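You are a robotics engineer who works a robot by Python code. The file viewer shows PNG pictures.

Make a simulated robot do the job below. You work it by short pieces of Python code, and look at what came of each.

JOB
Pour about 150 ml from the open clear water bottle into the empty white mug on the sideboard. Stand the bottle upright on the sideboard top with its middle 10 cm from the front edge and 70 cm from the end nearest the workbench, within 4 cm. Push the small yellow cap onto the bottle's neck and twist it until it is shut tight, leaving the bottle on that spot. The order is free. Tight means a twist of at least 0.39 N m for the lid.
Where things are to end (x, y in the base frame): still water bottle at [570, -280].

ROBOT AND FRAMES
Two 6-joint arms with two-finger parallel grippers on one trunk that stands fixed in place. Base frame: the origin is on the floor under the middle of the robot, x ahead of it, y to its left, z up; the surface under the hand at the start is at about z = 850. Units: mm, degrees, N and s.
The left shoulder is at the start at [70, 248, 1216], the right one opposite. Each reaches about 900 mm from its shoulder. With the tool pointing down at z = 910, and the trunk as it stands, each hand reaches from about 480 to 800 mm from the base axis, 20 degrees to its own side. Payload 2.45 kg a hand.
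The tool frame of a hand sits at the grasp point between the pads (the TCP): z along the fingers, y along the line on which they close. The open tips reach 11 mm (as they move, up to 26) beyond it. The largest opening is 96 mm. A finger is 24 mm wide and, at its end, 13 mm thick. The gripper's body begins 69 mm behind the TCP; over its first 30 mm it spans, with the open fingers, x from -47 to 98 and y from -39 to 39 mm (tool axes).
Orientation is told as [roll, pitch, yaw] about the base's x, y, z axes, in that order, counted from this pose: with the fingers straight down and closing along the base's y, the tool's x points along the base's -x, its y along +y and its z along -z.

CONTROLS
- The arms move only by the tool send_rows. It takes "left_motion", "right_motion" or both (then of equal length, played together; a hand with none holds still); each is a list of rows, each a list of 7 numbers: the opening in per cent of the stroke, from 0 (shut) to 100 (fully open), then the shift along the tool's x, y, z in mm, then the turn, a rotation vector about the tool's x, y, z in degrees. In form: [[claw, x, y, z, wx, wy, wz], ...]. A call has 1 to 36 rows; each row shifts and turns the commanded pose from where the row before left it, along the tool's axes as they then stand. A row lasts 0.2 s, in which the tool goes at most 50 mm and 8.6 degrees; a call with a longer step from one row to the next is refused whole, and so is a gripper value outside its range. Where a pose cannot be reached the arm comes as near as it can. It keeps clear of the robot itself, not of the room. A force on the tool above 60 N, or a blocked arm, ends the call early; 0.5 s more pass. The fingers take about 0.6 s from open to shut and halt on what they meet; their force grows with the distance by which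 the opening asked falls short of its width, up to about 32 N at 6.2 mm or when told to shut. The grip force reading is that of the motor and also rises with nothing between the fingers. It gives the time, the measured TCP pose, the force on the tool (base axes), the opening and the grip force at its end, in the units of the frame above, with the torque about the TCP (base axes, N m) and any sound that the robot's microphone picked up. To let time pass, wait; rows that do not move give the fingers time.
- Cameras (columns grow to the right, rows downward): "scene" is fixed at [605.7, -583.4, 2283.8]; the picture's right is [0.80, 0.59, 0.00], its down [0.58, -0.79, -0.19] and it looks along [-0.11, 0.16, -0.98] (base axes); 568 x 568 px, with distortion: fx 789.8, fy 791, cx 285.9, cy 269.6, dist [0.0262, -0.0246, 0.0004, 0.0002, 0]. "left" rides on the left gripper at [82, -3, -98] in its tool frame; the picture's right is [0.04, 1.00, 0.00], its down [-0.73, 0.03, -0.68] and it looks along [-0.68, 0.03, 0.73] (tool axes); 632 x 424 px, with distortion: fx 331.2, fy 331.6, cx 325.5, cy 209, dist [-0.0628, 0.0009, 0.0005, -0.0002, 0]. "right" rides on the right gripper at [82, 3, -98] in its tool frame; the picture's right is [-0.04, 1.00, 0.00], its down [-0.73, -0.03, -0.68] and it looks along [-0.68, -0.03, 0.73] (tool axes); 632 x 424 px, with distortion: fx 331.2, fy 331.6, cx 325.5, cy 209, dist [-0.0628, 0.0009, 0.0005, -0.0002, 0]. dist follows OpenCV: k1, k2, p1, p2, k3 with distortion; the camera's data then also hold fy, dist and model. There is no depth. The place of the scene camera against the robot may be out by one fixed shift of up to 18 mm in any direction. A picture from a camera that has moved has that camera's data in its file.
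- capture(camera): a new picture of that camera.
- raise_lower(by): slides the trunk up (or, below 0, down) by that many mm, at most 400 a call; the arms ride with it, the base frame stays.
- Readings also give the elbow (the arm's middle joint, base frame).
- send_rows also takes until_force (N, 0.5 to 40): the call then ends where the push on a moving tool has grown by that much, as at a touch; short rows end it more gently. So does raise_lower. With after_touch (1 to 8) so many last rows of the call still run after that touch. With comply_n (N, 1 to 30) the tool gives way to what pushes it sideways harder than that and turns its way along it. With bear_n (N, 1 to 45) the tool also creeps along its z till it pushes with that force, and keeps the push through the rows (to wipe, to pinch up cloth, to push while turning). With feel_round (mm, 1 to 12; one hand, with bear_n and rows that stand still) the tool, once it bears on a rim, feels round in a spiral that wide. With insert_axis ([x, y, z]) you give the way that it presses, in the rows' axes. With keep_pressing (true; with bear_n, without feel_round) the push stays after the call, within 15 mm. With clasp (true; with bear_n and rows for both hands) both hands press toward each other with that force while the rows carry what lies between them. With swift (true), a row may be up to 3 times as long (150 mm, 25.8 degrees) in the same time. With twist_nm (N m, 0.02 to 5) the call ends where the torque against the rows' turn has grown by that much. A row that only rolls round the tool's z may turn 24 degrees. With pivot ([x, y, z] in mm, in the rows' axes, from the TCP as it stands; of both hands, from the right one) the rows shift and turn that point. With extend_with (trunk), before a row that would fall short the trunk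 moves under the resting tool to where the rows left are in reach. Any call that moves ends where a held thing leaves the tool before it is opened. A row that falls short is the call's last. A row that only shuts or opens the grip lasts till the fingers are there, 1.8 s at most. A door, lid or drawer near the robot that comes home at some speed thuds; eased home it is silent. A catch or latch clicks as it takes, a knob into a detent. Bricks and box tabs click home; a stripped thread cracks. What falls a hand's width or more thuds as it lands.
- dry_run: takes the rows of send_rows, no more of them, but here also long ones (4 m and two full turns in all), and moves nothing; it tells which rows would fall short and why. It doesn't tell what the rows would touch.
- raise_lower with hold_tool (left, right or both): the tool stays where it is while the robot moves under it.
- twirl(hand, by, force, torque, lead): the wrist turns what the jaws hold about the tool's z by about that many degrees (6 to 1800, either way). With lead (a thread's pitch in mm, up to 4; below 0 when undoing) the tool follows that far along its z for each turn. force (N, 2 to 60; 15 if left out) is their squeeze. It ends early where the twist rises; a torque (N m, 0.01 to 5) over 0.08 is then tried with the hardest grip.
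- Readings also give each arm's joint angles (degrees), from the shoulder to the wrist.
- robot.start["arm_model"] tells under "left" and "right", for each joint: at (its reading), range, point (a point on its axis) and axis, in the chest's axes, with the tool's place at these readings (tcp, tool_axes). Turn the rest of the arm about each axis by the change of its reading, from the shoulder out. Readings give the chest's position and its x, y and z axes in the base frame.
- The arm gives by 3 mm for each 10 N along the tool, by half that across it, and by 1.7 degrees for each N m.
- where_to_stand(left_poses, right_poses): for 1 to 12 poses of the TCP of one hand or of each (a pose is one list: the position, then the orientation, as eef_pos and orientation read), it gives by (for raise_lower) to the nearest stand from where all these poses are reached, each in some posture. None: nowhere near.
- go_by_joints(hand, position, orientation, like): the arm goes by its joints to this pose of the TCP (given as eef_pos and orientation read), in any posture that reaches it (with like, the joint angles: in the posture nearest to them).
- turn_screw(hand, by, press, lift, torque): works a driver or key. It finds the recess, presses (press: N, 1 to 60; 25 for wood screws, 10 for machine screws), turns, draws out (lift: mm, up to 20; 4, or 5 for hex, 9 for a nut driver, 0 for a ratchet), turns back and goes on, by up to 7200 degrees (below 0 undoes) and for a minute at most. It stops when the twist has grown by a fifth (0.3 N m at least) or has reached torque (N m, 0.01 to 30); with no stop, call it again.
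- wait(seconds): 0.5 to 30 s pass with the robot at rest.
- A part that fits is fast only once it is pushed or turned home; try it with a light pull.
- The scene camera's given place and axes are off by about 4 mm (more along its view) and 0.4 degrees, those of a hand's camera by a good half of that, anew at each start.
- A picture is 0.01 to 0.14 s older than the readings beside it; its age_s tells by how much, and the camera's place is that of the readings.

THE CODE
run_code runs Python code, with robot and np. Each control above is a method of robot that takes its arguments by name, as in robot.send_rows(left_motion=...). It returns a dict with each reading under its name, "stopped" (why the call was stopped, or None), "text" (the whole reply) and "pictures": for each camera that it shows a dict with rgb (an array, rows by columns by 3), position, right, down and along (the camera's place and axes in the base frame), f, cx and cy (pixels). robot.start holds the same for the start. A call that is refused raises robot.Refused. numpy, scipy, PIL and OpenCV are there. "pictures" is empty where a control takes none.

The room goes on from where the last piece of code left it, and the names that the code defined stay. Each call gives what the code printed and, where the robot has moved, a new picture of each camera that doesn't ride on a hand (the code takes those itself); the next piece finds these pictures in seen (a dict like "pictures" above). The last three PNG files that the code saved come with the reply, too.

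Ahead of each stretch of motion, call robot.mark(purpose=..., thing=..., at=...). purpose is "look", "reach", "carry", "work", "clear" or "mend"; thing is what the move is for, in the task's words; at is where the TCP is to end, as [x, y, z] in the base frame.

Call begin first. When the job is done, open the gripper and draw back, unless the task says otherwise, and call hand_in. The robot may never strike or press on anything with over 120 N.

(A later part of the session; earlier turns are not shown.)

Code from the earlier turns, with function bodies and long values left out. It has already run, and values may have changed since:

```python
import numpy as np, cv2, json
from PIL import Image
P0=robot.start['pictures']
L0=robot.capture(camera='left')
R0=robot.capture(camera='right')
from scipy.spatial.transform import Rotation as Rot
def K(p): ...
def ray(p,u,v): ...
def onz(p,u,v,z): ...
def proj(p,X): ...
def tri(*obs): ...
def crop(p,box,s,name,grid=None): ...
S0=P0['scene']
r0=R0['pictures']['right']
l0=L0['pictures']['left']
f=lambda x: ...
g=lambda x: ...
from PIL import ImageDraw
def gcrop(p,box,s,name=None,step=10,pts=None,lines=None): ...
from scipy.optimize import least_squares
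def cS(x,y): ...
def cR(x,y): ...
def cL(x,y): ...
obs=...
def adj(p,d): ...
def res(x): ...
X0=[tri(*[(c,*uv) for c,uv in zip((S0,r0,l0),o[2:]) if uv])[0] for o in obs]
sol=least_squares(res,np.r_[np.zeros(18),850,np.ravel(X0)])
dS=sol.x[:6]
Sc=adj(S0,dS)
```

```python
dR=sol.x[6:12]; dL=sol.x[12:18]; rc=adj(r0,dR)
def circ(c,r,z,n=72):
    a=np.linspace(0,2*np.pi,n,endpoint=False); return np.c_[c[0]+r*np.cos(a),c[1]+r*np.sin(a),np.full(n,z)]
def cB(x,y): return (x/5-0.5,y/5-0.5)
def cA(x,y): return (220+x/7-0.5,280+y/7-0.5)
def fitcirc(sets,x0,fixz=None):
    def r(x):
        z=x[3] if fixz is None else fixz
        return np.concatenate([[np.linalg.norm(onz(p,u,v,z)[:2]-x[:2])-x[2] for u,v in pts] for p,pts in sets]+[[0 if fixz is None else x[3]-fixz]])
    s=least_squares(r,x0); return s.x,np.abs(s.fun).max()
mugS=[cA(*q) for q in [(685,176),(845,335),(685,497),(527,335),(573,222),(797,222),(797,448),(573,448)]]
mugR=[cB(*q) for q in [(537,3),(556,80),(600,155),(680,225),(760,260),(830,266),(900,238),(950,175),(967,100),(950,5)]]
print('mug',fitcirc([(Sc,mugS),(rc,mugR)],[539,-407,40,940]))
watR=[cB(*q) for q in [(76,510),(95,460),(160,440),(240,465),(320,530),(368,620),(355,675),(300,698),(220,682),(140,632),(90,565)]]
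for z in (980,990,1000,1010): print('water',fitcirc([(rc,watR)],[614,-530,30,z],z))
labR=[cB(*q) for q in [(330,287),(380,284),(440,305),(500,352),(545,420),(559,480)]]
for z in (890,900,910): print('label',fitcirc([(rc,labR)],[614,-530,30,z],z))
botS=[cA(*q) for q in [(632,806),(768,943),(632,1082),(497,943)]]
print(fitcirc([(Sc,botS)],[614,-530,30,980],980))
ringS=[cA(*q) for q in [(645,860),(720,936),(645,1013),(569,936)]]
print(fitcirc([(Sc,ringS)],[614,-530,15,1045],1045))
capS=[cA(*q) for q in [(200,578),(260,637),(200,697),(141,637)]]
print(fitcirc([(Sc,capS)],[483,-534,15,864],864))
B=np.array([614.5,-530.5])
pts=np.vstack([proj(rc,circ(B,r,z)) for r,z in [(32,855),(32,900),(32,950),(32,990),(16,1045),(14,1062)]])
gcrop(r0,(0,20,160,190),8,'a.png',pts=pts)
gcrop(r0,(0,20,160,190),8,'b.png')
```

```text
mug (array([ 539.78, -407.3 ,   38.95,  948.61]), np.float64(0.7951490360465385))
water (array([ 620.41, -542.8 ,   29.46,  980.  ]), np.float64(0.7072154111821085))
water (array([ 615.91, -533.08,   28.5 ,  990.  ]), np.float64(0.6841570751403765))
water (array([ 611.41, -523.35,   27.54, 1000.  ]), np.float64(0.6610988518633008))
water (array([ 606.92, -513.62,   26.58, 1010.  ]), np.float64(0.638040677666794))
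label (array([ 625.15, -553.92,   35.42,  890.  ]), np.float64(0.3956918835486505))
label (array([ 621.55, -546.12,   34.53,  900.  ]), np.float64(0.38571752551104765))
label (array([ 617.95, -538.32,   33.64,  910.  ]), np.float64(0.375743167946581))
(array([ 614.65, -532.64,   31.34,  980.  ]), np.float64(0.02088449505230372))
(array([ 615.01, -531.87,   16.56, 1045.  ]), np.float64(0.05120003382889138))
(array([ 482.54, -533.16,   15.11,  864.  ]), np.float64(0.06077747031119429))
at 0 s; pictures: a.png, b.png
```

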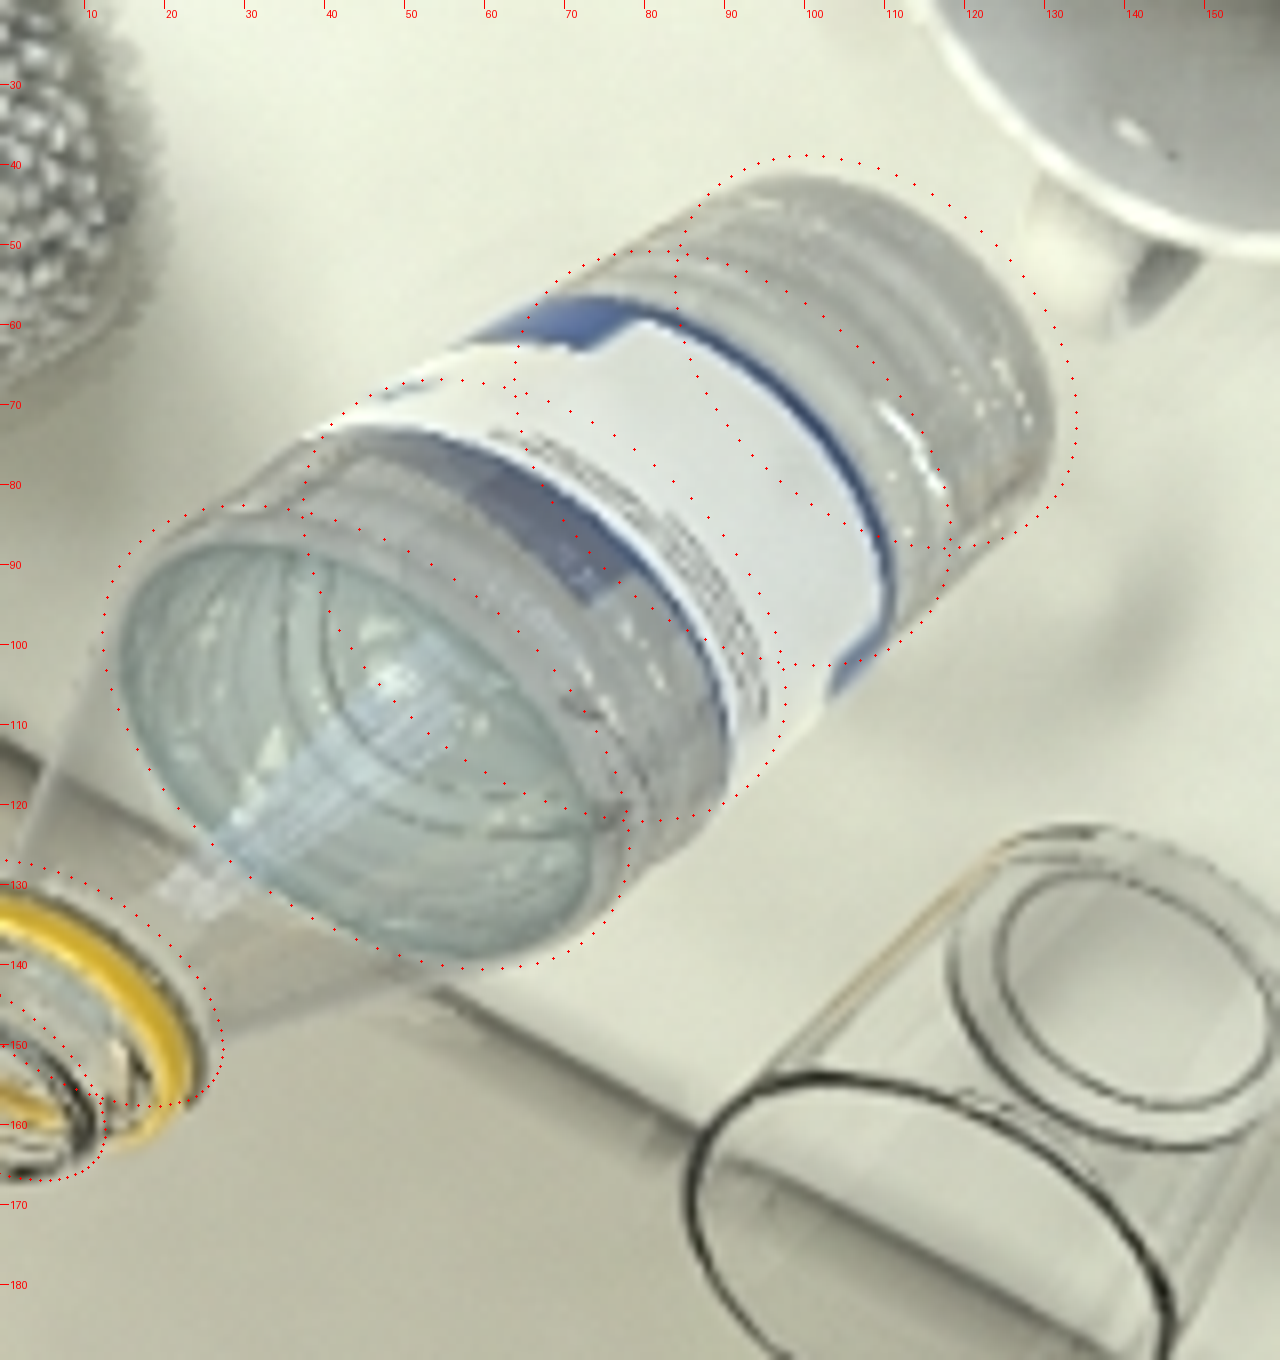

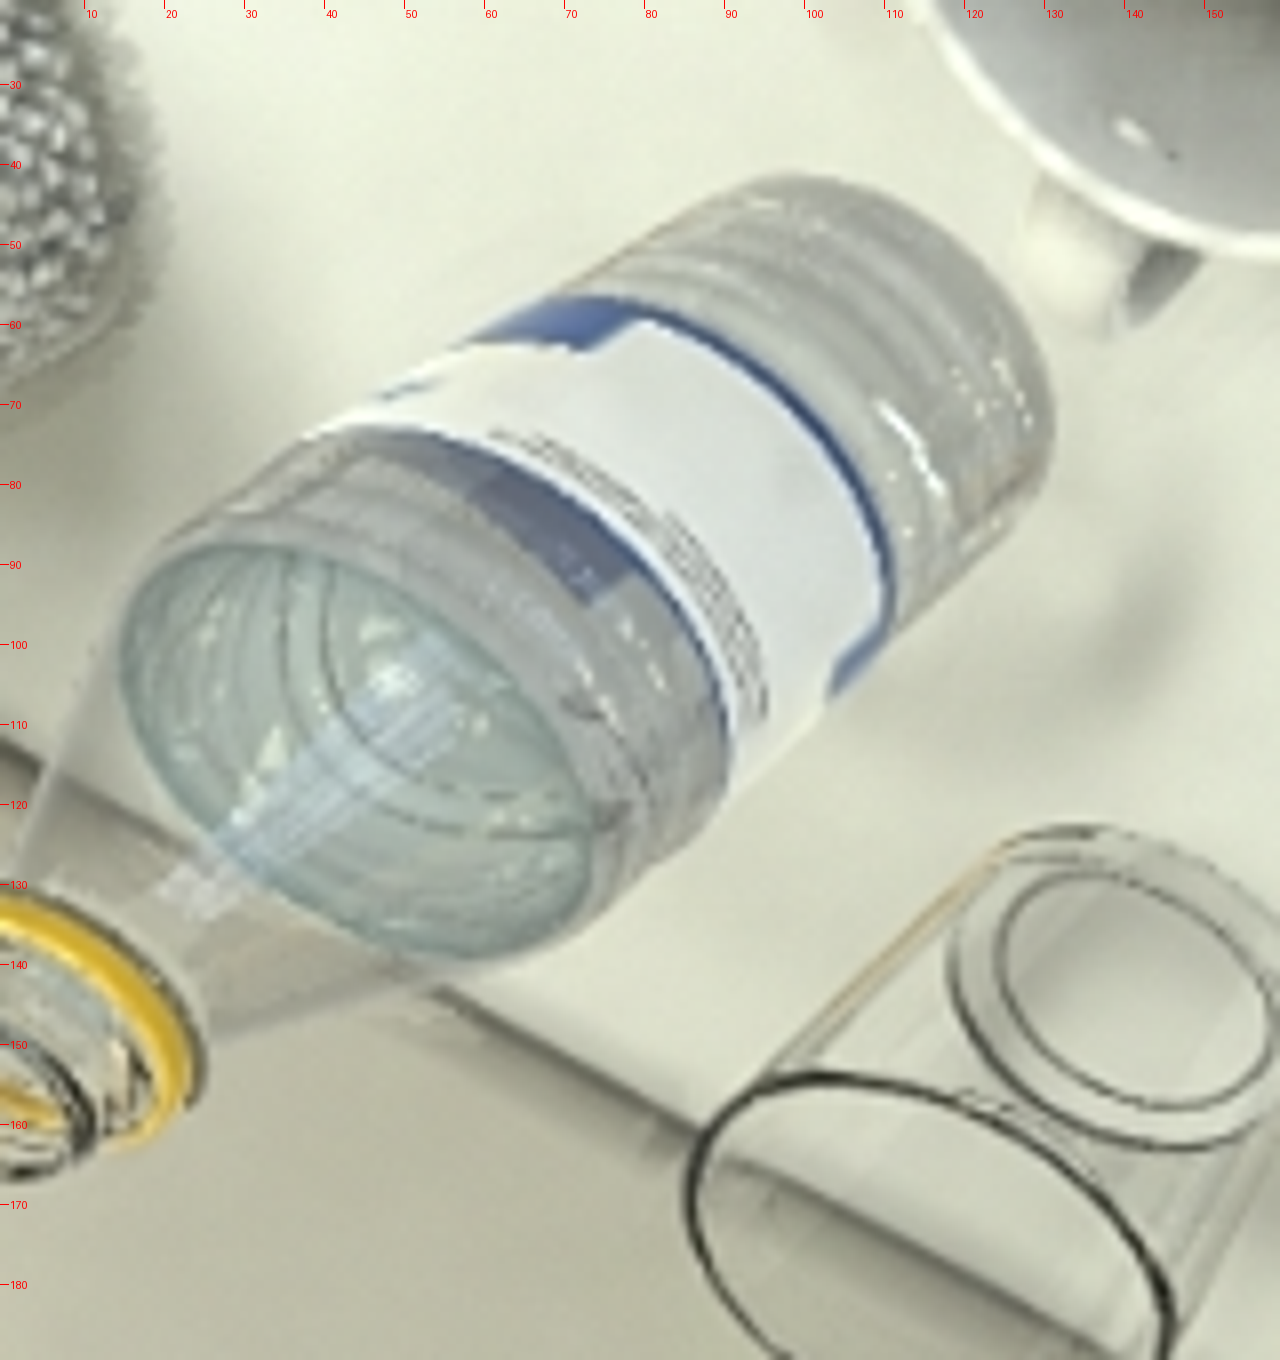

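```python
AM=robot.start['arm_model']
CH=np.array(robot.start['chest position']); CA=np.array(robot.start['chest axes']).T
JI=[0,1,3,4,5,6]
def fk(h,q,dz=0,full=False):
    m=AM[h]; T=np.eye(4); pts=[]
    for i in range(7):
        p=np.array(m['point'][i]); pts.append(T[:3,:3]@p+T[:3,3])
        if i==2: continue
        a=np.array(m['axis'][i]); a=a/np.linalg.norm(a)
        R=Rot.from_rotvec(a*np.radians(q[i]-m['at'][i])).as_matrix()
        Ti=np.eye(4);Ti[:3,:3]=R;Ti[:3,3]=p-R@p; T=T@Ti
    P=T[:3,:3]@np.array(m['tcp'])+T[:3,3]; R=T[:3,:3]@np.array(m['tool_axes']).T
    w=lambda x:CA@x+CH+[0,0,dz]
    if full: return w(P),CA@R,[w(x) for x in pts]
    return w(P),CA@R
R0m=np.diag([-1.,1,-1])
def ori2R(o): return Rot.from_euler('xyz',o,degrees=True).as_matrix()@R0m
def R2ori(R): return Rot.from_matrix(R@R0m.T).as_euler('xyz',degrees=True)
for h in('left','right'):
    P,R,pp=fk(h,robot.start[h+'_joint angles'],full=True); print(P,R2ori(R),pp[3],robot.start[h+'_eef_pos'],robot.start[h+'_elbow'])
OFF={h:np.array(robot.start[h+'_eef_pos'])-fk(h,robot.start[h+'_joint angles'])[0] for h in('left','right')}
def ik(h,P,R,q0,dz=0):
    q0=np.array(q0,float); rg=np.array(AM[h]['range'])[JI]
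    def r(x):
        q=q0.copy();q[JI]=x; p,Rr=fk(h,q,dz)
        return np.r_[(p+OFF[h]-P),Rot.from_matrix(Rr@R.T).as_rotvec()*200,(x-q0[JI])*0.002]
    s=least_squares(r,np.clip(q0[JI],rg[:,0]+.01,rg[:,1]-.01),bounds=(rg[:,0],rg[:,1]))
    q=q0.copy();q[JI]=s.x; return q,np.linalg.norm(s.fun[:6])
def side(head,pitch):  # camera below; pitch = degrees below horizontal
    return ori2R([0,-(90-pitch),head])
qR=np.array(robot.start['right_joint angles']); qL=np.array(robot.start['left_joint angles'])
np.set_printoptions(precision=1,linewidth=150)
print(side(0,0))
B=np.array([615,-532.]); M=np.array([540,-407.])
def Rax(a,d): a=np.array(a,float); return Rot.from_rotvec(a/np.linalg.norm(a)*np.radians(d)).as_matrix()
for dz in (0,140,-150):
  for head in (10,0,-15,-30,-90):
    for pitch in (0,20,40):
        q,e=ik('right',np.r_[B,955],side(head,pitch),qR,dz); print(dz,head,pitch,q,round(e,1))
```

```text
[ 673.99  247.36 1191.51] [-0.  -0.3  0. ] [ 364.39  247.33 1449.81] [679.4, 248.4, 1187.9] [365.2, 247.3, 1448.5]
[ 557.19 -249.03 1191.91] [-0.   -0.21 -0.  ] [ 273.75 -249.03 1532.19] [562.7, -248.3, 1188.4] [276.5, -248.3, 1532.6]
[[-0.  0.  1.]
 [ 0.  1.  0.]
 [-1.  0. -0.]]
0 10 0 [106.5  51.9   0.   90.2 -62.3  73.8   2.8] 0.0
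0 10 20 [122.1  58.2   0.   96.1 -66.4  40.7  -0.5] 0.0
0 10 40 [130.3  55.6   0.   95.5 -70.4  12.7   7.2] 0.0
0 0 0 [107.   49.3   0.   96.  -48.1  76.9  -4.7] 0.0
0 0 20 [122.1  55.6   0.  101.6 -45.5  45.3 -13.4] 0.0
0 0 40 [130.5  53.5   0.   99.9 -26.5  17.3 -27.6] 0.0
0 -15 0 [106.2  42.    0.  101.5 -25.5  84.7  -9.4] 0.0
0 -15 20 [120.   47.6   0.  106.8 -20.3  56.9 -20. ] 0.0
0 -15 40 [ 130.7   45.4    0.   103.4 -164.   -25.8  130.7] 19.6
0 -30 0 [104.8  32.4   0.  103.   -1.6  90.1  -7.9] 0.0
0 -30 20 [117.3  37.2   0.  108.1   2.   65.5 -17.3] 0.0
0 -30 40 [ 126.4   39.2    0.   105.2 -161.2  -38.3  145.9] 0.0
0 -90 0 [ 95.7   8.6   0.   68.6 -98.  -86.9 153.1] 0.0
0 -90 20 [105.8  10.8   0.   76.7 -90.4 -70.1 149.1] 0.0
0 -90 40 [113.8  15.8   0.   79.7 -79.8 -55.2 137.5] 0.0
140 10 0 [ 75.8  37.    0.   65.9 -45.6  87.2  15. ] 0.0
140 10 20 [ 90.4  42.5   0.   78.1 -56.8  62.7  10.7] 0.0
140 10 40 [101.3  43.7   0.   81.9 -65.4  34.9  14.8] 0.0
140 0 0 [ 78.   34.7   0.   72.7 -33.9  87.7   9.8] 0.0
140 0 20 [ 91.8  40.2   0.   83.9 -42.   63.6   4.4] 0.0
140 0 40 [102.3  41.8   0.   86.5 -45.   35.2   4. ] 0.0
140 -15 0 [ 79.7  29.5   0.   78.8 -14.1  89.    5.4] 0.0
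140 -15 20 [ 92.5  34.6   0.   89.2 -19.5  66.8  -0.4] 0.0
140 -15 40 [102.6  37.1   0.   90.9 -18.   38.7  -5.7] 0.0
140 -30 0 [80.6 23.2  0.  80.3  7.1 88.5  3.5] 0.0
140 -30 20 [92.5 27.5  0.  90.6  2.9 68.4 -1.3] 0.0
140 -30 40 [102.1  31.1   0.   92.    5.4  41.8  -9.1] 0.0
140 -90 0 [ 69.3   6.8   0.   34.2 -93.8 -84.4 145.1] 0.0
140 -90 20 [ 84.1   8.9   0.   55.4 -87.2 -67.5 149.1] 0.0
140 -90 40 [ 93.7  13.5   0.   64.7 -78.8 -50.3 141.9] 0.0
-150 10 0 [146.8  73.5   0.  103.5 -72.4  36.4  -8.3] 0.0
-150 10 20 [159.6  74.5   0.  104.3 -26.7   5.8 -51.7] 0.0
-150 10 40 [156.7  60.5   0.   99.1 -60.4 -12.5  -4.6] 0.0
-150 0 0 [144.9  69.8   0.  109.3 -49.7  45.  -26. ] 0.0
-150 0 20 [157.7  71.    0.  109.7  -6.3  20.6 -65.1] 0.0
-150 0 40 [ 156.6   58.3    0.   103.5 -107.5  -14.8   50.9] 0.0
-150 -15 0 [138.4  57.6   0.  114.9 -26.3  65.3 -31.9] 0.0
-150 -15 20 [ 156.4   60.6    0.   114.5 -164.   -35.9  111.8] 24.5
-150 -15 40 [ 153.9   51.4    0.   107.7 -131.8  -25.4   91.6] 0.0
-150 -30 0 [ 130.7   30.8    0.   115.1 -164.   -81.5  157.9] 39.1
-150 -30 20 [ 144.4   43.6    0.   116.2 -164.   -55.3  138.5] 4.8
-150 -30 40 [ 149.7   42.2    0.   108.8 -131.2  -35.   111. ] 0.0
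-150 -90 0 [116.4  10.    0.   83.2 -99.9 -88.8 146.9] 0.0
-150 -90 20 [124.8  12.    0.   85.3 -88.8 -73.7 138.6] 0.0
-150 -90 40 [131.2  16.5   0.   83.5 -74.2 -62.7 124. ] 0.0
at 0 s; pictures: none, as the robot has not moved
```

```python
H=212.; RL=11.0; GH=105.
def bottlepose(head,tilt):   # rotation of the bottle frame (x=heading, z=axis); tilt toward -y of the heading frame
    return Rax([0,0,1],head)@Rax([1,0,0],tilt)
def pourpose(head,tilt,pitch,short,hgt):
    Rb=bottlepose(head,tilt); d=Rax([0,0,1],head)@np.array([0,-1,0])
    lip=np.r_[M,948+hgt]-short*d
    return lip-Rb@np.array([0,-RL,H-GH]), Rb@side(0,pitch)
for dz in (0,100):
  for pitch in (25,30):
    for head in (-30,-45):
        print('dz',dz,'pitch',pitch,'head',head)
        q=np.array([122,55,0,100,-45,45,-13.])
        seq=[(np.array([555,-532,1060.]),side(0,pitch)),(np.r_[B,955],side(0,pitch)),(np.r_[B,1060],side(0,pitch)),(np.array([640,-400,1070.]),side(head/2,pitch))]
        seq+=[pourpose(head,t,pitch,s,h) for t,s,h in[(20,70,200),(45,35,110),(70,20,28),(88,20,22)]]
        seq+=[(np.array([570,-280,955.]),side(-20,pitch))]
        for P,R in seq:
            q,e=ik('right',P,R,q,dz); pp=fk('right',q,dz,True)[2]; print('  ',P,q,round(e,1),'wrist',pp[5],'elbow',pp[3])
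# volume model
def prof(z): return np.interp(z,[0,1,6,133,141,190,194,212],[0,26,31,31,28.7,13,11,11])
zz=np.arange(0.5,212,1.)
def vol(t,head=0):
    t=np.radians(t); r=prof(zz); lvl=H*np.cos(t)-RL*np.sin(t)+head
    u=np.clip((zz*np.cos(t)-lvl)/np.sin(t)/np.maximum(r,1e-6),-1,1)
    return np.sum(r*r*(np.arccos(u)-u*np.sqrt(1-u*u)))/1000
V0=np.sum(np.pi*prof(zz[zz<141])**2)/1000; print(V0,np.sum(np.pi*prof(zz)**2)/1000)
for t in range(56,96,2): print(t,round(vol(t)),round(vol(t,3)),round(vol(t,6)))
```

```text
] 0.0 wrist [ 442.1 -235.3 1055.4] elbow [ 413.8 -228.6 1366.7]
   [ 627.9 -319.1  949.7] [107.   -0.7   0.  113.7  21.8  87.8  74.4] 0.0 wrist [ 431.9 -245.5  983.1] elbow [ 437.3 -244.3 1295.7]
   [ 630.  -317.   977.3] [107.1  -0.4   0.  114.   20.5  95.6  90.7] 0.0 wrist [ 430.4 -247.1  983.8] elbow [ 437.2 -246.4 1296.4]
   [ 570. -280.  955.] [117.   -8.8   0.  127.6  24.3  73.1   9. ] 0.0 wrist [ 388.5 -216.7 1045.8] elbow [ 413.8 -191.3 1356.5]
dz 0 pitch 30 head -30
   [ 555. -532. 1060.] [ 170.    87.8    0.   115.4   41.8   34.  -125. ] 20.6 wrist [ 391.1 -519.3 1169.3] elbow [ 101.9 -624.6 1224.4]
   [ 615. -532.  955.] [ 170.   109.5    0.   106.8   38.8   25.5 -145.6] 44.3 wrist [ 383.3 -546.9 1053.4] elbow [  77.6 -603.4 1087. ]
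   [ 615. -532. 1060.] [150.1  64.    0.  106.8   0.2  16.8 -64.2] 0.0 wrist [ 430.6 -532.7 1166.9] elbow [ 177.9 -586.9 1342.9]
   [ 640. -400. 1070.] [138.4  24.4   0.  118.5  10.7  44.1 -24.2] 0.0 wrist [ 461.7 -354.4 1176.8] elbow [ 319.4 -404.4 1450.8]
   [ 598.5 -305.7 1051.2] [134.7  -0.4   0.  128.9  20.1  56.3  20.8] 0.0 wrist [ 420.3 -247.6 1151.8] elbow [ 357.6 -246.4 1458.2]
   [ 599.2 -304.4  990.1] [120.6   8.1   0.  127.1   2.3  76.1  45. ] 0.0 wrist [ 402.2 -279.  1066.7] elbow [ 404.8 -301.9 1378.5]
   [ 602.2 -299.3  949.7] [107.7  10.8   0.  120.5  -8.1  92.7  67.4] 0.0 wrist [ 393.1 -294.8  988.5] elbow [ 430.1 -319.3 1298.1]
   [ 603.7 -296.7  977.3] [107.   11.4   0.  120.2 -11.  101.7  82.5] 0.0 wrist [ 391.6 -297.5  984.3] elbow [ 430.3 -323.1 1293.6]
   [ 570. -280.  955.] [119.8  -8.1   0.  127.7  23.1  65.7   8. ] 0.0 wrist [ 396.4 -219.5 1061.8] elbow [ 407.2 -196.2 1373.5]
dz 0 pitch 30 head -45
   [ 555. -532. 1060.] [ 170.    87.8    0.   115.4   41.8   34.  -125. ] 20.6 wrist [ 391.1 -519.3 1169.3] elbow [ 101.9 -624.6 1224.4]
   [ 615. -532.  955.] [ 170.   109.5    0.   106.8   38.8   25.5 -145.6] 44.3 wrist [ 383.3 -546.9 1053.4] elbow [  77.6 -603.4 1087. ]
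   [ 615. -532. 1060.] [150.1  64.    0.  106.8   0.2  16.8 -64.2] 0.0 wrist [ 430.6 -532.7 1166.9] elbow [ 177.9 -586.9 1342.9]
   [ 640. -400. 1070.] [137.2  18.9   0.  118.   20.8  46.4 -22.2] 0.0 wrist [ 469.2 -332.2 1176.8] elbow [ 333.  -370.6 1455.7]
   [ 622.7 -324.3 1051.2] [132.9  -5.9   0.  119.7  42.3  49.4  16.3] 0.0 wrist [ 465.7 -223.5 1151.8] elbow [ 363.9 -210.5 1447.2]
   [ 623.7 -323.3  990.1] [120.2   0.    0.  120.2  22.8  69.3  49.1] 0.0 wrist [ 440.  -249.2 1066.7] elbow [ 409.3 -249.2 1377.9]
   [ 627.9 -319.1  949.7] [107.8   2.7   0.  115.1  13.9  87.4  73.4] 0.0 wrist [ 427.2 -262.   988.5] elbow [ 435.7 -267.  1301.1]
   [ 630.  -317.   977.3] [107.2   3.2   0.  115.   12.1  96.9  89. ] 0.0 wrist [ 425.  -264.3  984.3] elbow [ 436.5 -270.  1296.7]
   [ 570. -280.  955.] [119.8  -8.1   0.  127.7  23.1  65.7   8. ] 0.0 wrist [ 396.4 -219.5 1061.8] elbow [ 407.2 -196.2 1373.5]
dz 100 pitch 25 head -30
   [ 555. -532. 1060.] [140.8  78.5   0.  111.7 -30.7  28.1 -50.5] 0.0 wrist [ 362.3 -532.7 1150.9] elbow [ 140.3 -617.3 1354.2]
   [ 615. -532.  955.] [103.1  45.    0.   91.1 -44.5  52.7  -1. ] 0.0 wrist [ 422.2 -532.7 1045.8] elbow [ 334.6 -515.  1345.5]
   [ 615. -532. 1060.] [126.2  56.5   0.  102.2 -42.   36.9 -17.1] 0.0 wrist [ 422.2 -532.7 1150.8] elbow [ 254.7 -562.4 1413.2]
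   [ 640. -400. 1070.] [120.1  22.    0.  114.5   0.9  60.9 -12.1] 0.0 wrist [ 453.6 -352.3 1160.8] elbow [ 385.7 -390.  1463.7]
   [ 598.5 -305.7 1051.2] [115.5  -2.5   0.  122.2  21.8  72.4  25.7] 0.0 wrist [ 415.9 -238.7 1136.8] elbow [ 421.1 -232.7 1449.4]
   [ 599.2 -304.4  990.1] [102.3   3.4   0.  115.6   8.3  85.9  49.1] 0.0 wrist [ 400.7 -265.1 1055.4] elbow [ 442.  -271.4 1365.3]
   [ 602.2 -299.3  949.7] [ 91.1   5.1   0.  106.1   1.2  96.7  72. ] 0.0 wrist [ 393.4 -277.6  983.1] elbow [ 443.7 -282.6 1291.7]
   [ 603.7 -296.7  977.3] [ 91.1   5.5   0.  106.3  -0.5 104.3  88. ] 0.0 wrist [ 392.3 -279.5  983.7] elbow [ 443.5 -285.  1292.2]
   [ 570. -280.  955.] [100.6  -7.    0.  116.1  24.1  78.6   8.3] 0.0 wrist [ 388.5 -216.7 1045.8] elbow [ 441.2 -203.4 1353.8]
dz 100 pitch 25 head -45
   [ 555. -532. 1060.] [140.8  78.5   0.  111.7 -30.7  28.1 -50.5] 0.0 wrist [ 362.3 -532.7 1150.9] elbow [ 140.3 -617.3 1354.2]
   [ 615. -532.  955.] [103.1  45.    0.   91.1 -44.5  52.7  -1. ] 0.0 wrist [ 422.2 -532.7 1045.8] elbow [ 334.6 -515.  1345.5]
   [ 615. -532. 1060.] [126.2  56.5   0.  102.2 -42.   36.9 -17.1] 0.0 wrist [ 422.2 -532.7 1150.8] elbow [ 254.7 -562.4 1413.2]
   [ 640. -400. 1070.] [119.4  16.8   0.  114.   11.9  62.1  -9.8] 0.0 wrist [ 461.5 -329.1 1160.8] elbow [ 397.5 -357.4 1465.6]
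   [ 622.7 -324.3 1051.2] [115.2  -7.1   0.  112.9  42.1  63.   22.8] 0.0 wrist [ 463.6 -213.8 1136.8] elbow [ 419.5 -202.3 1446.2]
   [ 623.7 -323.3  990.1] [102.7  -2.6   0.  108.4  28.4  77.3  51.2] 0.0 wrist [ 442.1 -235.3 1055.4] elbow [ 441.9 -232.2 1368.1]
   [ 627.9 -319.1  949.7] [91.6 -0.6  0.  99.8 21.7 89.3 74.8] 0.0 wrist [ 431.9 -245.5  983.1] elbow [ 445.4 -245.3 1295.5]
   [ 630.  -317.   977.3] [ 91.7  -0.3   0.  100.2  20.5  97.1  91.1] 0.0 wrist [ 430.4 -247.1  983.8] elbow [ 445.5 -247.  1296.1]
   [ 570. -280.  955.] [100.6  -7.    0.  116.1  24.1  78.6   8.3] 0.0 wrist [ 388.5 -216.7 1045.8] elbow [ 441.2 -203.4 1353.8]
dz 100 pitch 30 head -30
   [ 555. -532. 1060.] [143.9  78.6   0.  111.7 -15.   23.7 -64.7] 0.0 wrist [ 370.6 -532.7 1166.9] elbow [ 137.8 -617.4 1357.7]
   [ 615. -532.  955.] [105.8  45.5   0.   91.7 -44.3  45.3  -1.7] 0.0 wrist [ 430.6 -532.7 1061.8] elbow [ 330.7 -517.2 1357.8]
   [ 615. -532. 1060.] [128.5  56.2   0.  102.  -37.7  29.8 -20.3] 0.0 wrist [ 430.6 -532.7 1166.8] elbow [ 251.8 -561.2 1421.8]
   [ 640. -400. 1070.] [122.4  22.3   0.  114.    3.   53.4 -14. ] 0.0 wrist [ 461.7 -354.4 1176.8] elbow [ 378.9 -391.6 1476.1]
   [ 598.5 -305.7 1051.2] [118.   -0.3   0.  122.7  18.3  66.4  24.7] 0.0 wrist [ 420.3 -247.6 1151.8] elbow [ 415.3 -246.8 1464.5]
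   [ 599.2 -304.4  990.1] [104.2   6.5   0.  116.6   2.   81.9  47.9] 0.0 wrist [ 402.2 -279.  1066.7] elbow [ 438.5 -291.7 1377. ]
   [ 602.2 -299.3  949.7] [ 91.9   8.3   0.  106.7  -6.7  94.8  70.5] 0.0 wrist [ 393.1 -294.8  988.5] elbow [ 441.6 -303.4 1297.4]
   [ 603.7 -296.7  977.3] [ 91.3   8.7   0.  106.2  -9.  103.7  85.8] 0.0 wrist [ 391.6 -297.5  984.3] elbow [ 440.9 -306.1 1293. ]
   [ 570. -280.  955.] [103.3  -6.5   0.  117.   22.9  72.    7.8] 0.0 wrist [ 396.4 -219.5 1061.8] elbow [ 439.4 -206.7 1371.3]
dz 100 pitch 30 head -45
   [ 555. -532. 1060.] [143.9  78.6   0.  111.7 -15.   23.7 -64.7] 0.0 wrist [ 370.6 -532.7 1166.9] elbow [ 137.8 -617.4 1357.7]
   [ 615. -532.  955.] [105.8  45.5   0.   91.7 -44.3  45.3  -1.7] 0.0 wrist [ 430.6 -532.7 1061.8] elbow [ 330.7 -517.2 1357.8]
   [ 615. -532. 1060.] [128.5  56.2   0.  102.  -37.7  29.8 -20.3] 0.0 wrist [ 430.6 -532.7 1166.8] elbow [ 251.8 -561.2 1421.8]
   [ 640. -400. 1070.] [121.7  17.3   0.  113.5  13.6  54.7 -12. ] 0.0 wrist [ 469.2 -332.2 1176.8] elbow [ 390.3 -360.7 1478.1]
   [ 622.7 -324.3 1051.2] [117.4  -5.3   0.  113.9  38.7  57.8  22.5] 0.0 wrist [ 465.7 -223.5 1151.8] elbow [ 415.4 -214.6 1460.3]
   [ 623.7 -323.3  990.1] [104.4   0.    0.  110.2  22.1  74.6  51.4] 0.0 wrist [ 440.  -249.2 1066.7] elbow [ 440.5 -249.2 1379.4]
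   [ 627.9 -319.1  949.7] [ 92.4   2.2   0.  101.5  14.2  88.9  74.6] 0.0 wrist [ 427.2 -262.   988.5] elbow [ 445.4 -263.2 1300.7]
   [ 630.  -317.   977.3] [ 91.8   2.5   0.  101.2  12.6  98.2  90.2] 0.0 wrist [ 425.  -264.3  984.3] elbow [ 445.1 -265.6 1296.4]
   [ 570. -280.  955.] [103.3  -6.5   0.  117.   22.9  72.    7.8] 0.0 wrist [ 396.4 -219.5 1061.8] elbow [ 439.4 -206.7 1371.3]
419.14784099876977 497.8847424287867
56 490 493 495
58 489 492 495
60 487 491 494
62 484 490 493
64 480 487 492
66 474 483 490
68 467 478 486
70 459 470 481
72 447 461 474
74 433 449 464
76 414 434 451
78 388 412 433
80 352 381 408
82 311 342 372
84 266 298 331
86 220 253 286
88 174 206 240
90 130 161 193
92 89 118 149
94 53 78 107
at 0 s; pictures: none, as the robot has not moved
```

```python
import itertools
def boxpts(xr,yr,zr,n=5): return np.array(list(itertools.product(np.linspace(*xr,n),np.linspace(*yr,n),np.linspace(*zr,n))))
def handpts(w):
    ext=11+15*(1-(w/96)**2); o=ext-11; a=[]
    for s in(1,-1):
        a.append(boxpts((-12,12),(s*w/2,s*(w/2+13)),(ext-45,ext),3))
        a.append(boxpts((-14,14),(s*(w/2+4),s*(w/2+28)),(-48+o,-24+o),3))
        a.append(boxpts((-14,14),(s*20,s*(w/4+28)),(-70,-55),3))
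    a.append(boxpts((-47,98),(-39,39),(-99,-69),7)); a.append(boxpts((60,106),(-25,25),(-130,-85),4))
    t=np.linspace(0,2*np.pi,24,endpoint=False)
    for z,r in[(-110,50),(-130,50),(-150,55),(-180,62),(-206,66),(-235,60),(-260,35)]: a.append(np.c_[r*np.cos(t),r*np.sin(t),np.full(24,z)])
    return np.vstack(a)
OBS={'white':(540,-407,39,948),'whandle':(580,-455,14,940),'blue':(381,-508,41,950),'bhandle':(378,-560,16,940),'jar':(551,-684,56,1030),'glass':(734,-534,42,940),'jug':(768,-416,42,950),'cap':(483,-533,15,865),'bottle':(615,-532,32,990),'shoulder':(615,-532,23,1020),'neck':(615,-532,17,1062),'table':(0,0,1e4,850)}
def clear(X,skip=()):
    out={}
    for k,(x,y,r,z) in OBS.items():
        if k in skip: continue
        dr=np.hypot(X[:,0]-x,X[:,1]-y)-r; dz=X[:,2]-z
        d=np.where((dr>0)&(dz>0),np.hypot(dr,dz),np.maximum(dr,dz)); out[k]=d.min()
    return out
def cl(P,R,w,skip=(),extra=None,lim=45):
    X=handpts(w)
    if extra is not None: X=np.vstack([X,extra])
    return {k:int(v) for k,v in clear(X@R.T+P,skip).items() if v<lim}
for head in(-8,-14):
  for pitch in(28,):
    hd=Rax([0,0,1],head)@[1,0,0]; q=np.array([122,50,0,104,-30,45,-13.])
    print(head,pitch)
    for back,up in[(0,0),(20,20),(40,50),(70,80),(100,100),(0,105)]:
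        P=np.r_[B,955+up]-back*hd; R=side(head,pitch); q,e=ik('right',P,R,q); print(P,q,round(e,1),cl(P,R,96))
head=-12; hd=Rax([0,0,1],head)@[1,0,0]; PG=np.r_[B,955+80]-75*hd
qg,e=ik('right',PG,side(head,28),[122,50,0,104,-30,45,-13.]); print(qg,e)
for s in np.linspace(0,1,11):
    q=qR+(qg-qR)*s; P,R=fk('right',q); P=P+OFF['right']; print(P,R2ori(R),cl(P,R,96,lim=80))
print('left')
for head in(-46,-60):
    for pitch in(20,):
        for back,up in[(0,0),(130,60)]:
            hd=Rax([0,0,1],head)@[1,0,0]; P=np.array([570,-280,945.+up])-back*hd
            print(head,P,*ik('left',P,side(head,pitch),[110,-20,0,90,-20,40,0]))
```

```text
-8 28
[ 615. -532.  955.] [125.6  52.3   0.  104.8 -25.1  39.8 -24. ] 0.0 {'white': 24, 'whandle': 14, 'blue': 29, 'jar': 27, 'cap': 36, 'bottle': 14, 'shoulder': 18, 'neck': 21}
[ 595.2 -529.2  975. ] [132.8  58.9   0.  110.  -20.2  37.9 -36. ] 0.0 {'white': 31, 'whandle': 25, 'blue': 9, 'bhandle': 42, 'jar': 27, 'bottle': 16, 'shoulder': 25, 'neck': 31}
[ 575.4 -526.4 1005. ] [144.8  69.4   0.  115.5  -7.1  34.8 -59.1] 0.0 {'blue': 15, 'bhandle': 43, 'jar': 28, 'bottle': 26, 'shoulder': 30, 'neck': 36}
[ 545.7 -522.3 1035. ] [ 165.    90.     0.   121.8   20.5   42.6 -103.6] 11.7 {'blue': 31, 'jar': 43}
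[ 516.  -518.1 1055. ] [ 168.4   90.     0.   127.6   23.2   53.3 -104.5] 34.1 {}
[ 615. -532. 1060.] [147.6  60.5   0.  110.3  -0.2  28.5 -56.2] 0.0 {'jar': 40, 'shoulder': 34, 'neck': 31}
-14 28
[ 615. -532.  955.] [124.6  49.    0.  106.4 -15.7  44.8 -25.4] 0.0 {'white': 25, 'whandle': 17, 'blue': 27, 'jar': 30, 'cap': 36, 'bottle': 14, 'shoulder': 18, 'neck': 21}
[ 595.6 -527.2  975. ] [130.9  54.3   0.  111.8 -12.5  44.6 -34.8] 0.0 {'white': 26, 'whandle': 30, 'blue': 8, 'jar': 31, 'bottle': 16, 'shoulder': 25, 'neck': 31}
[ 576.2 -522.3 1005. ] [140.7  62.4   0.  117.6  -4.9  43.5 -50.5] 0.0 {'white': 38, 'blue': 15, 'jar': 35, 'bottle': 26, 'shoulder': 30, 'neck': 36}
[ 547.1 -515.1 1035. ] [158.9  81.9   0.  124.6  12.6  46.6 -85.8] 0.0 {'blue': 31}
[ 518.  -507.8 1055. ] [167.9  90.    0.  130.5  20.   58.2 -98.8] 17.2 {}
[ 615. -532. 1060.] [145.6  56.2   0.  112.    3.8  35.4 -52.3] 0.0 {'jar': 42, 'shoulder': 34, 'neck': 31}
[164.7  90.    0.  124.6  18.   47.8 -99.3] 5.7165058532041355
[ 562.7 -248.3 1188.4] [-0.  -0.2 -0. ] {}
[ 581.7 -275.9 1184.7] [ 8.  -9.9  3.4] {}
[ 597.9 -304.8 1182. ] [ 13.6 -20.8   4.4] {}
[ 610.3 -335.7 1179. ] [ 17.1 -31.7   3.4] {}
[ 617.9 -368.6 1173.9] [ 19.  -41.9   0.9] {}
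[ 620.  -402.5 1164.9] [ 19.6 -50.7  -2.8] {}
[ 616.1 -435.7 1150.4] [ 18.8 -57.6  -6.9] {'neck': 67}
[ 606.2 -465.8 1129.7] [ 16.3 -62.4 -10.5] {'neck': 44}
[ 590.6 -490.5 1102.7] [ 11.8 -64.7 -12.6] {'shoulder': 62, 'neck': 21}
[ 570.1 -507.2 1070.2] [  5.6 -64.5 -12.9] {'white': 77, 'blue': 64, 'jar': 61, 'bottle': 65, 'shoulder': 43, 'neck': 29}
[ 545.6 -514.1 1033.9] [ -0.9 -61.8 -12. ] {'white': 69, 'whandle': 77, 'blue': 30, 'bhandle': 60, 'jar': 52, 'bottle': 57, 'shoulder': 53, 'neck': 55}
left
-46 [ 570. -280.  945.] [ 87.1 -23.    0.   52.7 -63.   64.1  37.3] 175.95432930668306
-46 [ 479.7 -186.5 1005. ] [112.2 -23.    0.  106.2 -52.2  85.   15.6] 163.377989823885
-60 [ 570. -280.  945.] [ 84.5 -23.    0.   43.5 -74.5  64.4  45.3] 148.47487217872796
-60 [ 505.  -167.4 1005. ] [113.7 -23.    0.  100.7 -58.7  80.3  19.6] 115.62007061742331
at 0 s; pictures: none, as the robot has not moved
```

```python
def pose6(P,R): return [float(x) for x in np.r_[P,R2ori(R)]]
for P,hd_,pt in [((570,-280,945),-60,20),((570,-280,945),-90,5),((575,-250,945),-90,0),((700,-130,945),-60,20),((680,-160,945),-65,20)]:
    try:
        r=robot.where_to_stand(left_poses=[pose6(np.array(P,float),side(hd_,pt))]); print(P,hd_,r['text'] if isinstance(r,dict) else r)
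    except Exception as e: print('ex',e)
DZ=120
for C in[(700,-130),(685,-145)]:
  for head in(-50,-60,-70):
    for back,up in[(0,0),(110,50)]:
        hd=Rax([0,0,1],head)@[1,0,0]; P=np.r_[C,945.+up]-back*hd
        print(C,head,P,*ik('left',P,side(head,20),[110,-20,0,70,-50,60,20],DZ))
print('right')
head=-5; pitch=30; hd=Rax([0,0,1],head)@[1,0,0]; q=np.array([122,50,0,104,-30,45,-13.])
for back,up in[(0,0),(8,20),(20,50),(40,90),(60,125),(0,105)]:
    P=np.r_[B,955+up]-back*hd; R=side(head,pitch); q,e=ik('right',P,R,q,DZ); print(P,q,round(e,1),cl(P,R,96))
PG=np.r_[B,955+125]-60*hd; qg,e=ik('right',PG,side(head,pitch),q,DZ)
for name,q0 in(('ride',qR),('hold',ik('right',np.array(robot.start['right_eef_pos']),R0m,qR,DZ)[0])):
  print(name,q0)
  for s in np.linspace(0,1,11):
    q=q0+(qg-q0)*s; P,R=fk('right',q,DZ); P=P+OFF['right']; print(P,R2ori(R),cl(P,R,96,lim=80))
for hh in(-20,0,10): print(ik('right',np.array([700,-130,955.]),side(hh,30),[100,-10,0,100,20,70,8],DZ))
print(ik('right',np.array([700,-130,1085.]),R0m,qR,DZ), ik('right',np.array([483,-533,878.]),R0m,qR,DZ))
```

```text
(570, -280, 945) -60 by: None
(570, -280, 945) -90 by: None
code9:5: UserWarning: Gimbal lock detected. Setting third angle to zero since it is not possible to uniquely determine all angles.
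  r=robot.where_to_stand(left_poses=[pose6(np.array(P,float),side(hd_,pt))]); print(P,hd_,r['text'] if isinstance(r,dict) else r)
(575, -250, 945) -90 by: None
(700, -130, 945) -60 by: 0.0
(680, -160, 945) -65 by: 100.0
(700, -130) -50 [ 700. -130.  945.] [ 84.6 -23.    0.   55.5 -37.8  44.1  17.1] 3.814952514694396
(700, -130) -50 [629.3 -45.7 995. ] [100.9 -21.3   0.   91.3 -32.   64.4   8.5] 6.361248656093994e-05
(700, -130) -60 [ 700. -130.  945.] [ 82.7 -20.4   0.   49.2 -56.   44.8  27.7] 0.00011445638055381355
(700, -130) -60 [645.  -34.7 995. ] [ 98.9 -15.1   0.   83.5 -50.6  61.5  14. ] 2.165661015194846e-05
(700, -130) -70 [ 700. -130.  945.] [ 77.9 -17.7   0.   36.7 -77.   47.9  42.3] 0.0003277870314807376
(700, -130) -70 [662.4 -26.6 995. ] [ 95.8 -10.7   0.   72.1 -69.3  60.6  23.9] 5.200251889326209e-05
(685, -145) -50 [ 685. -145.  945.] [ 83.5 -23.    0.   54.8 -40.5  46.1  18.5] 17.491280666766272
(685, -145) -50 [614.3 -60.7 995. ] [100.8 -23.    0.   92.5 -31.2  66.1   8.3] 6.110887803752584
(685, -145) -60 [ 685. -145.  945.] [ 83.8 -22.5   0.   52.6 -51.7  45.4  24.3] 8.154274428189436e-05
(685, -145) -60 [630.  -49.7 995. ] [ 99.6 -17.7   0.   86.1 -47.2  62.7  12.3] 3.204642927025409e-05
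(685, -145) -70 [ 685. -145.  945.] [ 79.9 -19.6   0.   42.  -72.1  47.8  37.6] 0.00023561906647869425
(685, -145) -70 [647.4 -41.6 995. ] [ 96.8 -12.8   0.   75.5 -65.8  61.1  21.2] 3.53192341063166e-05
right
[ 615. -532.  955.] [101.9  42.    0.   91.1 -35.6  49.   -2.2] 0.0 {'white': 25, 'whandle': 14, 'blue': 28, 'jar': 25, 'cap': 40, 'bottle': 14, 'shoulder': 16, 'neck': 19}
[ 607.  -531.3  975. ] [106.4  44.9   0.   95.2 -35.6  47.8  -6.4] 0.0 {'white': 37, 'whandle': 31, 'blue': 20, 'jar': 25, 'bottle': 16, 'shoulder': 25, 'neck': 27}
[ 595.1 -530.3 1005. ] [113.7  50.    0.  100.8 -34.8  44.9 -13.7] 0.0 {'blue': 29, 'jar': 25, 'bottle': 18, 'shoulder': 25, 'neck': 31}
[ 575.2 -528.5 1045. ] [125.2  59.2   0.  108.2 -30.2  39.3 -28.7] 0.0 {'jar': 30, 'shoulder': 38, 'neck': 36}
[ 555.2 -526.8 1080. ] [139.7  72.7   0.  114.4 -15.7  32.6 -55.9] 0.0 {}
[ 615. -532. 1060.] [123.7  52.2   0.  102.4 -30.4  36.6 -20.3] 0.0 {'jar': 41, 'shoulder': 34, 'neck': 31}
ride [151.8   0.    0.   92.8   0.  -58.8   0. ]
[ 562.7 -248.3 1308.4] [-0.  -0.2 -0. ] {}
[ 580.7 -279.3 1286.8] [ 4.5 -6.3  2.4] {}
[ 595.2 -309.5 1264.2] [  7.8 -12.9   3.8] {}
[ 606.  -338.9 1240.9] [ 10.2 -19.7   4.2] {}
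[ 612.9 -367.7 1217.2] [ 11.7 -26.6   3.9] {}
[ 615.5 -395.8 1193.5] [ 12.3 -33.4   2.9] {}
[ 613.6 -423.5 1169.9] [ 12.  -39.9   1.5] {}
[ 607.  -450.5 1146.7] [ 10.7 -45.9  -0.3] {'neck': 60}
[ 595.2 -477.  1123.9] [  8.5 -51.4  -2.1] {'neck': 40}
[ 578.  -502.5 1101.7] [  4.9 -56.1  -3.8] {'shoulder': 65, 'neck': 30}
[ 555.2 -526.8 1080. ] [  0. -60.  -5.] {'jar': 52, 'shoulder': 67, 'neck': 53}
hold [141.5  -0.    0.   99.8   0.  -41.7  -0. ]
[ 562.7 -248.3 1188.4] [-0.  0. -0.] {}
[ 577.  -276.5 1180.7] [ 4.1 -6.1  1.8] {}
[ 588.6 -305.  1172.2] [  7.2 -12.6   2.8] {}
[ 597.1 -333.6 1163.1] [  9.4 -19.4   3. ] {}
[ 602.4 -362.3 1153.4] [ 10.7 -26.2   2.6] {}
[ 604.4 -391.  1143. ] [ 11.1 -32.9   1.7] {}
[ 602.7 -419.6 1132. ] [ 10.8 -39.3   0.5] {'neck': 59}
[ 597.1 -447.8 1120.3] [  9.6 -45.4  -1. ] {'shoulder': 77, 'neck': 36}
[ 587.5 -475.3 1107.8] [  7.5 -51.   -2.5] {'shoulder': 66, 'neck': 25}
[ 573.5 -501.8 1094.4] [  4.3 -55.9  -3.9] {'shoulder': 59, 'neck': 29}
[ 555.2 -526.8 1080. ] [  0. -60.  -5.] {'jar': 52, 'shoulder': 67, 'neck': 53}
(array([ 97.8, -23. ,   0. ,  81.5,  49.7,  46.8, -11.3]), np.float64(2.2444917363350423))
(array([ 99.1, -16.6,   0. ,  88.5,  16.9,  49.4,  -0.6]), np.float64(4.535251799939646e-05))
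(array([ 99.2, -12.3,   0. ,  89.5,   1.1,  50.5,   2. ]), np.float64(5.1308197039312516e-05))
(array([111.7, -11.8,   0. ,  55.3,   5.2, -56.1,   8.1]), np.float64(0.00013473046978337757)) (array([103.6,  40. ,   0. ,  83.3, -27.3, -19.2, -13.2]), np.float64(0.00010614746974506468))
at 0 s; pictures: scene
```

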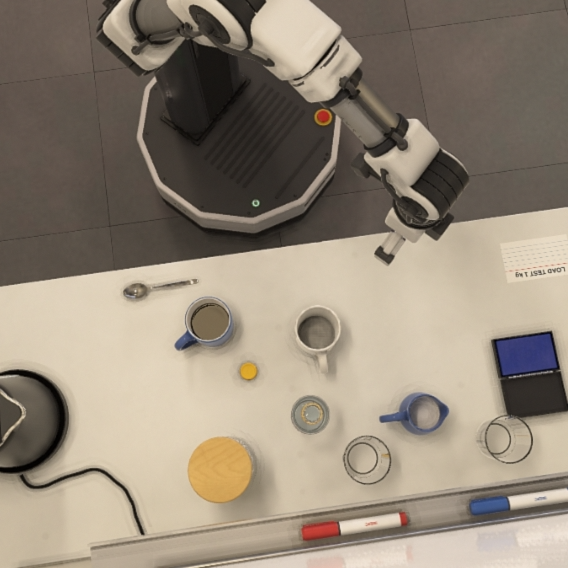

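```python
def show(r,h='right'):
    print('t',r.get('t'),'stopped',r.get('stopped'))
    for hh in ([h] if h!='both' else ['left','right']):
        print(hh,{k[len(hh)+1:]:v for k,v in r.items() if k.startswith(hh+'_')})
    print('chest',r.get('chest position'))
head=-5; pitch=30; hd=Rax([0,0,1],head)@[1,0,0]
PG=np.r_[B,955+138]-60*hd; RG=side(head,pitch)
qg,e=ik('right',PG,RG,qg,DZ); print(PG,qg,e)
robot.mark(purpose='reach',thing='open clear water bottle',at=[615,-532,955])
r=robot.raise_lower(by=120,hold_tool='both'); show(r,'both')
if r['stopped'] is None:
    r=robot.go_by_joints(hand='right',position=[float(x) for x in PG],orientation=[float(x) for x in R2ori(RG)],like=[float(x) for x in qg]); print(r['text'])
    r1=robot.capture(camera='right')['pictures']['right']
    pts=np.vstack([proj(r1,circ(B,rr,z)) for rr,z in [(32,962),(29,991),(16.5,1045),(13,1062)]])
    gcrop(r1,(0,0,632,424),2,'a.png',step=50,pts=pts)
```

```text
[ 555.2 -526.8 1093. ] [144.7  76.3   0.  115.4  -7.9  31.1 -66.6] 0.0001489165184973528
t 2.4 stopped None
left {'eef_pos': [680.1, 248.8, 1187.4], 'orientation': [0.1, 0.1, 0.0], 'contact_force': [0.3, 0.3, 0.0], 'ft_torque': [0.02, -0.04, 0.0], 'grip_width': 95.9, 'grasp_force': 0.0, 'joint angles': [126.3, 0.0, 0.0, 67.2, 0.0, -59.0, 0.0], 'elbow': [393.8, 247.8, 1531.7]}
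right {'eef_pos': [564.5, -248.8, 1187.8], 'orientation': [0.0, 0.2, 0.0], 'contact_force': [-0.1, -0.8, -0.4], 'ft_torque': [-0.02, 0.01, 0.04], 'grip_width': 95.9, 'grasp_force': 0.1, 'joint angles': [141.7, 0.0, 0.0, 99.8, 0.1, -41.7, 0.0], 'elbow': [328.5, -248.4, 1607.4]}
chest [6.2, 0.1, 1332.4]
t: 5.3
left_eef_pos: [680.3, 247.3, 1188.4]
left_orientation: [0.1, 0.1, 0.0]
left_contact_force: [-0.6, -0.1, -1.5]
left_ft_torque: [0.0, -0.01, 0.02]
left_grip_width: 95.9
left_grasp_force: 0.0
left_joint angles: [125.9, 0.1, 0.0, 66.9, 0.0, -58.9, -0.1]
left_elbow: [391.8, 247.0, 1532.6]
right_eef_pos: [556.7, -528.6, 1091.2]
right_orientation: [0.2, -60.1, -5.3]
right_contact_force: [0.2, 0.4, -0.5]
right_ft_torque: [0.02, -0.01, -0.01]
right_grip_width: 95.9
right_grasp_force: 0.1
right_joint angles: [142.2, 73.6, 0.0, 114.9, -12.0, 31.9, -60.2]
right_elbow: [159.1, -610.9, 1401.9]
trunk travel left (down, up): [-820.0, 20.0]
chest position: [4.1, -2.6, 1336.1]
chest axes: [[1.0, 0.0, -0.0039], [0.0, 1.0, 0.0015], [0.0039, -0.0015, 1.0]]
at 5 s; pictures: scene, a.png
```

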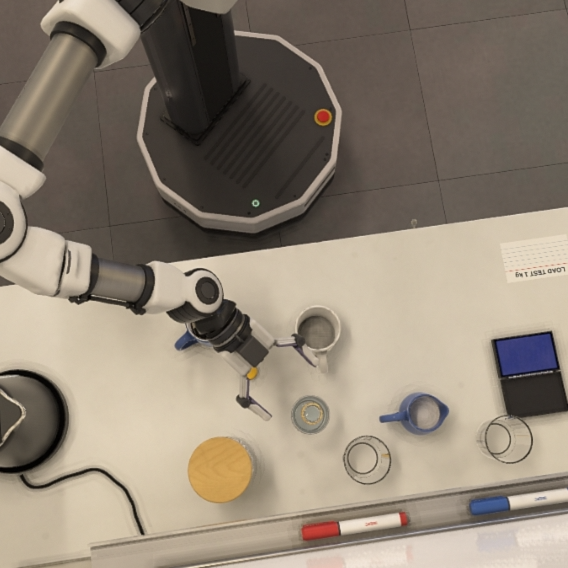

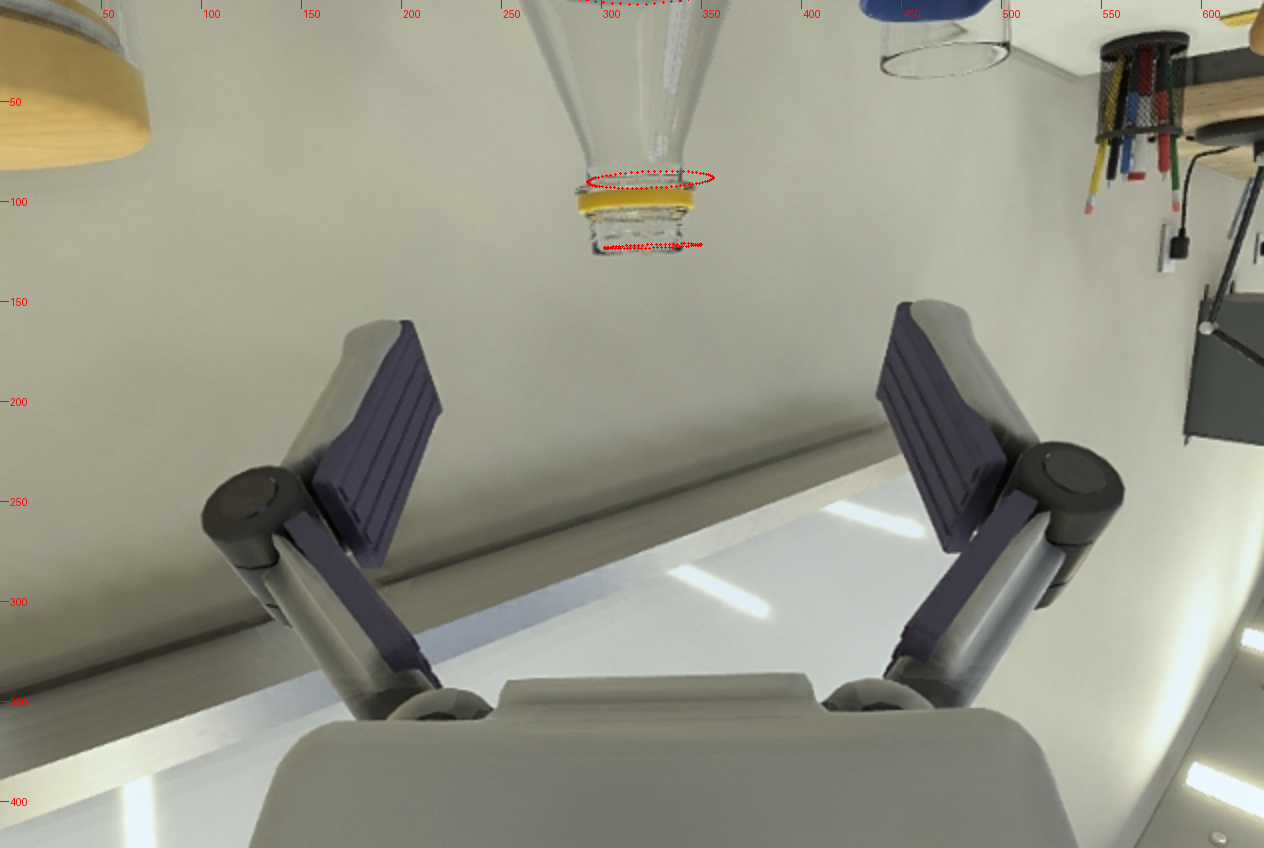

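```python
def pose(r,h): return np.array(r[h+'_eef_pos'],float),ori2R(r[h+'_orientation'])
Pm,Rm=pose(r,'right'); S1=None
print('cam in tool',Rm.T@(r1['position']-Pm),[np.round(Rm.T@r1[k],3).tolist() for k in('right','down','along')])
tp=np.array([[x,y,11.] for y in(-48,48) for x in(12,-12)])
print(proj(r1,tp@Rm.T+Pm))
gcrop(r1,(270,70,370,140),12,'a.png')
gcrop(r1,(160,140,500,300),4,'b.png',pts=proj(r1,tp@Rm.T+Pm))
gcrop(seen['scene'],(200,280,360,460),7,'c.png',pts=proj(adj(seen['scene'],dS),np.array([[x,y,z] for y in(-48,48) for x in(12,-12) for z in (11,-25)])@Rm.T+Pm))
```

```text
cam in tool [ 82.3   4.7 -96.4] [[-0.038, 0.999, -0.001], [-0.734, -0.029, -0.678], [-0.678, -0.026, 0.735]]
[[197.3 158.5]
 [213.4 204.2]
 [445.2 150.2]
 [434.  197.7]]
at 5 s; pictures: a.png, b.png, c.png
```

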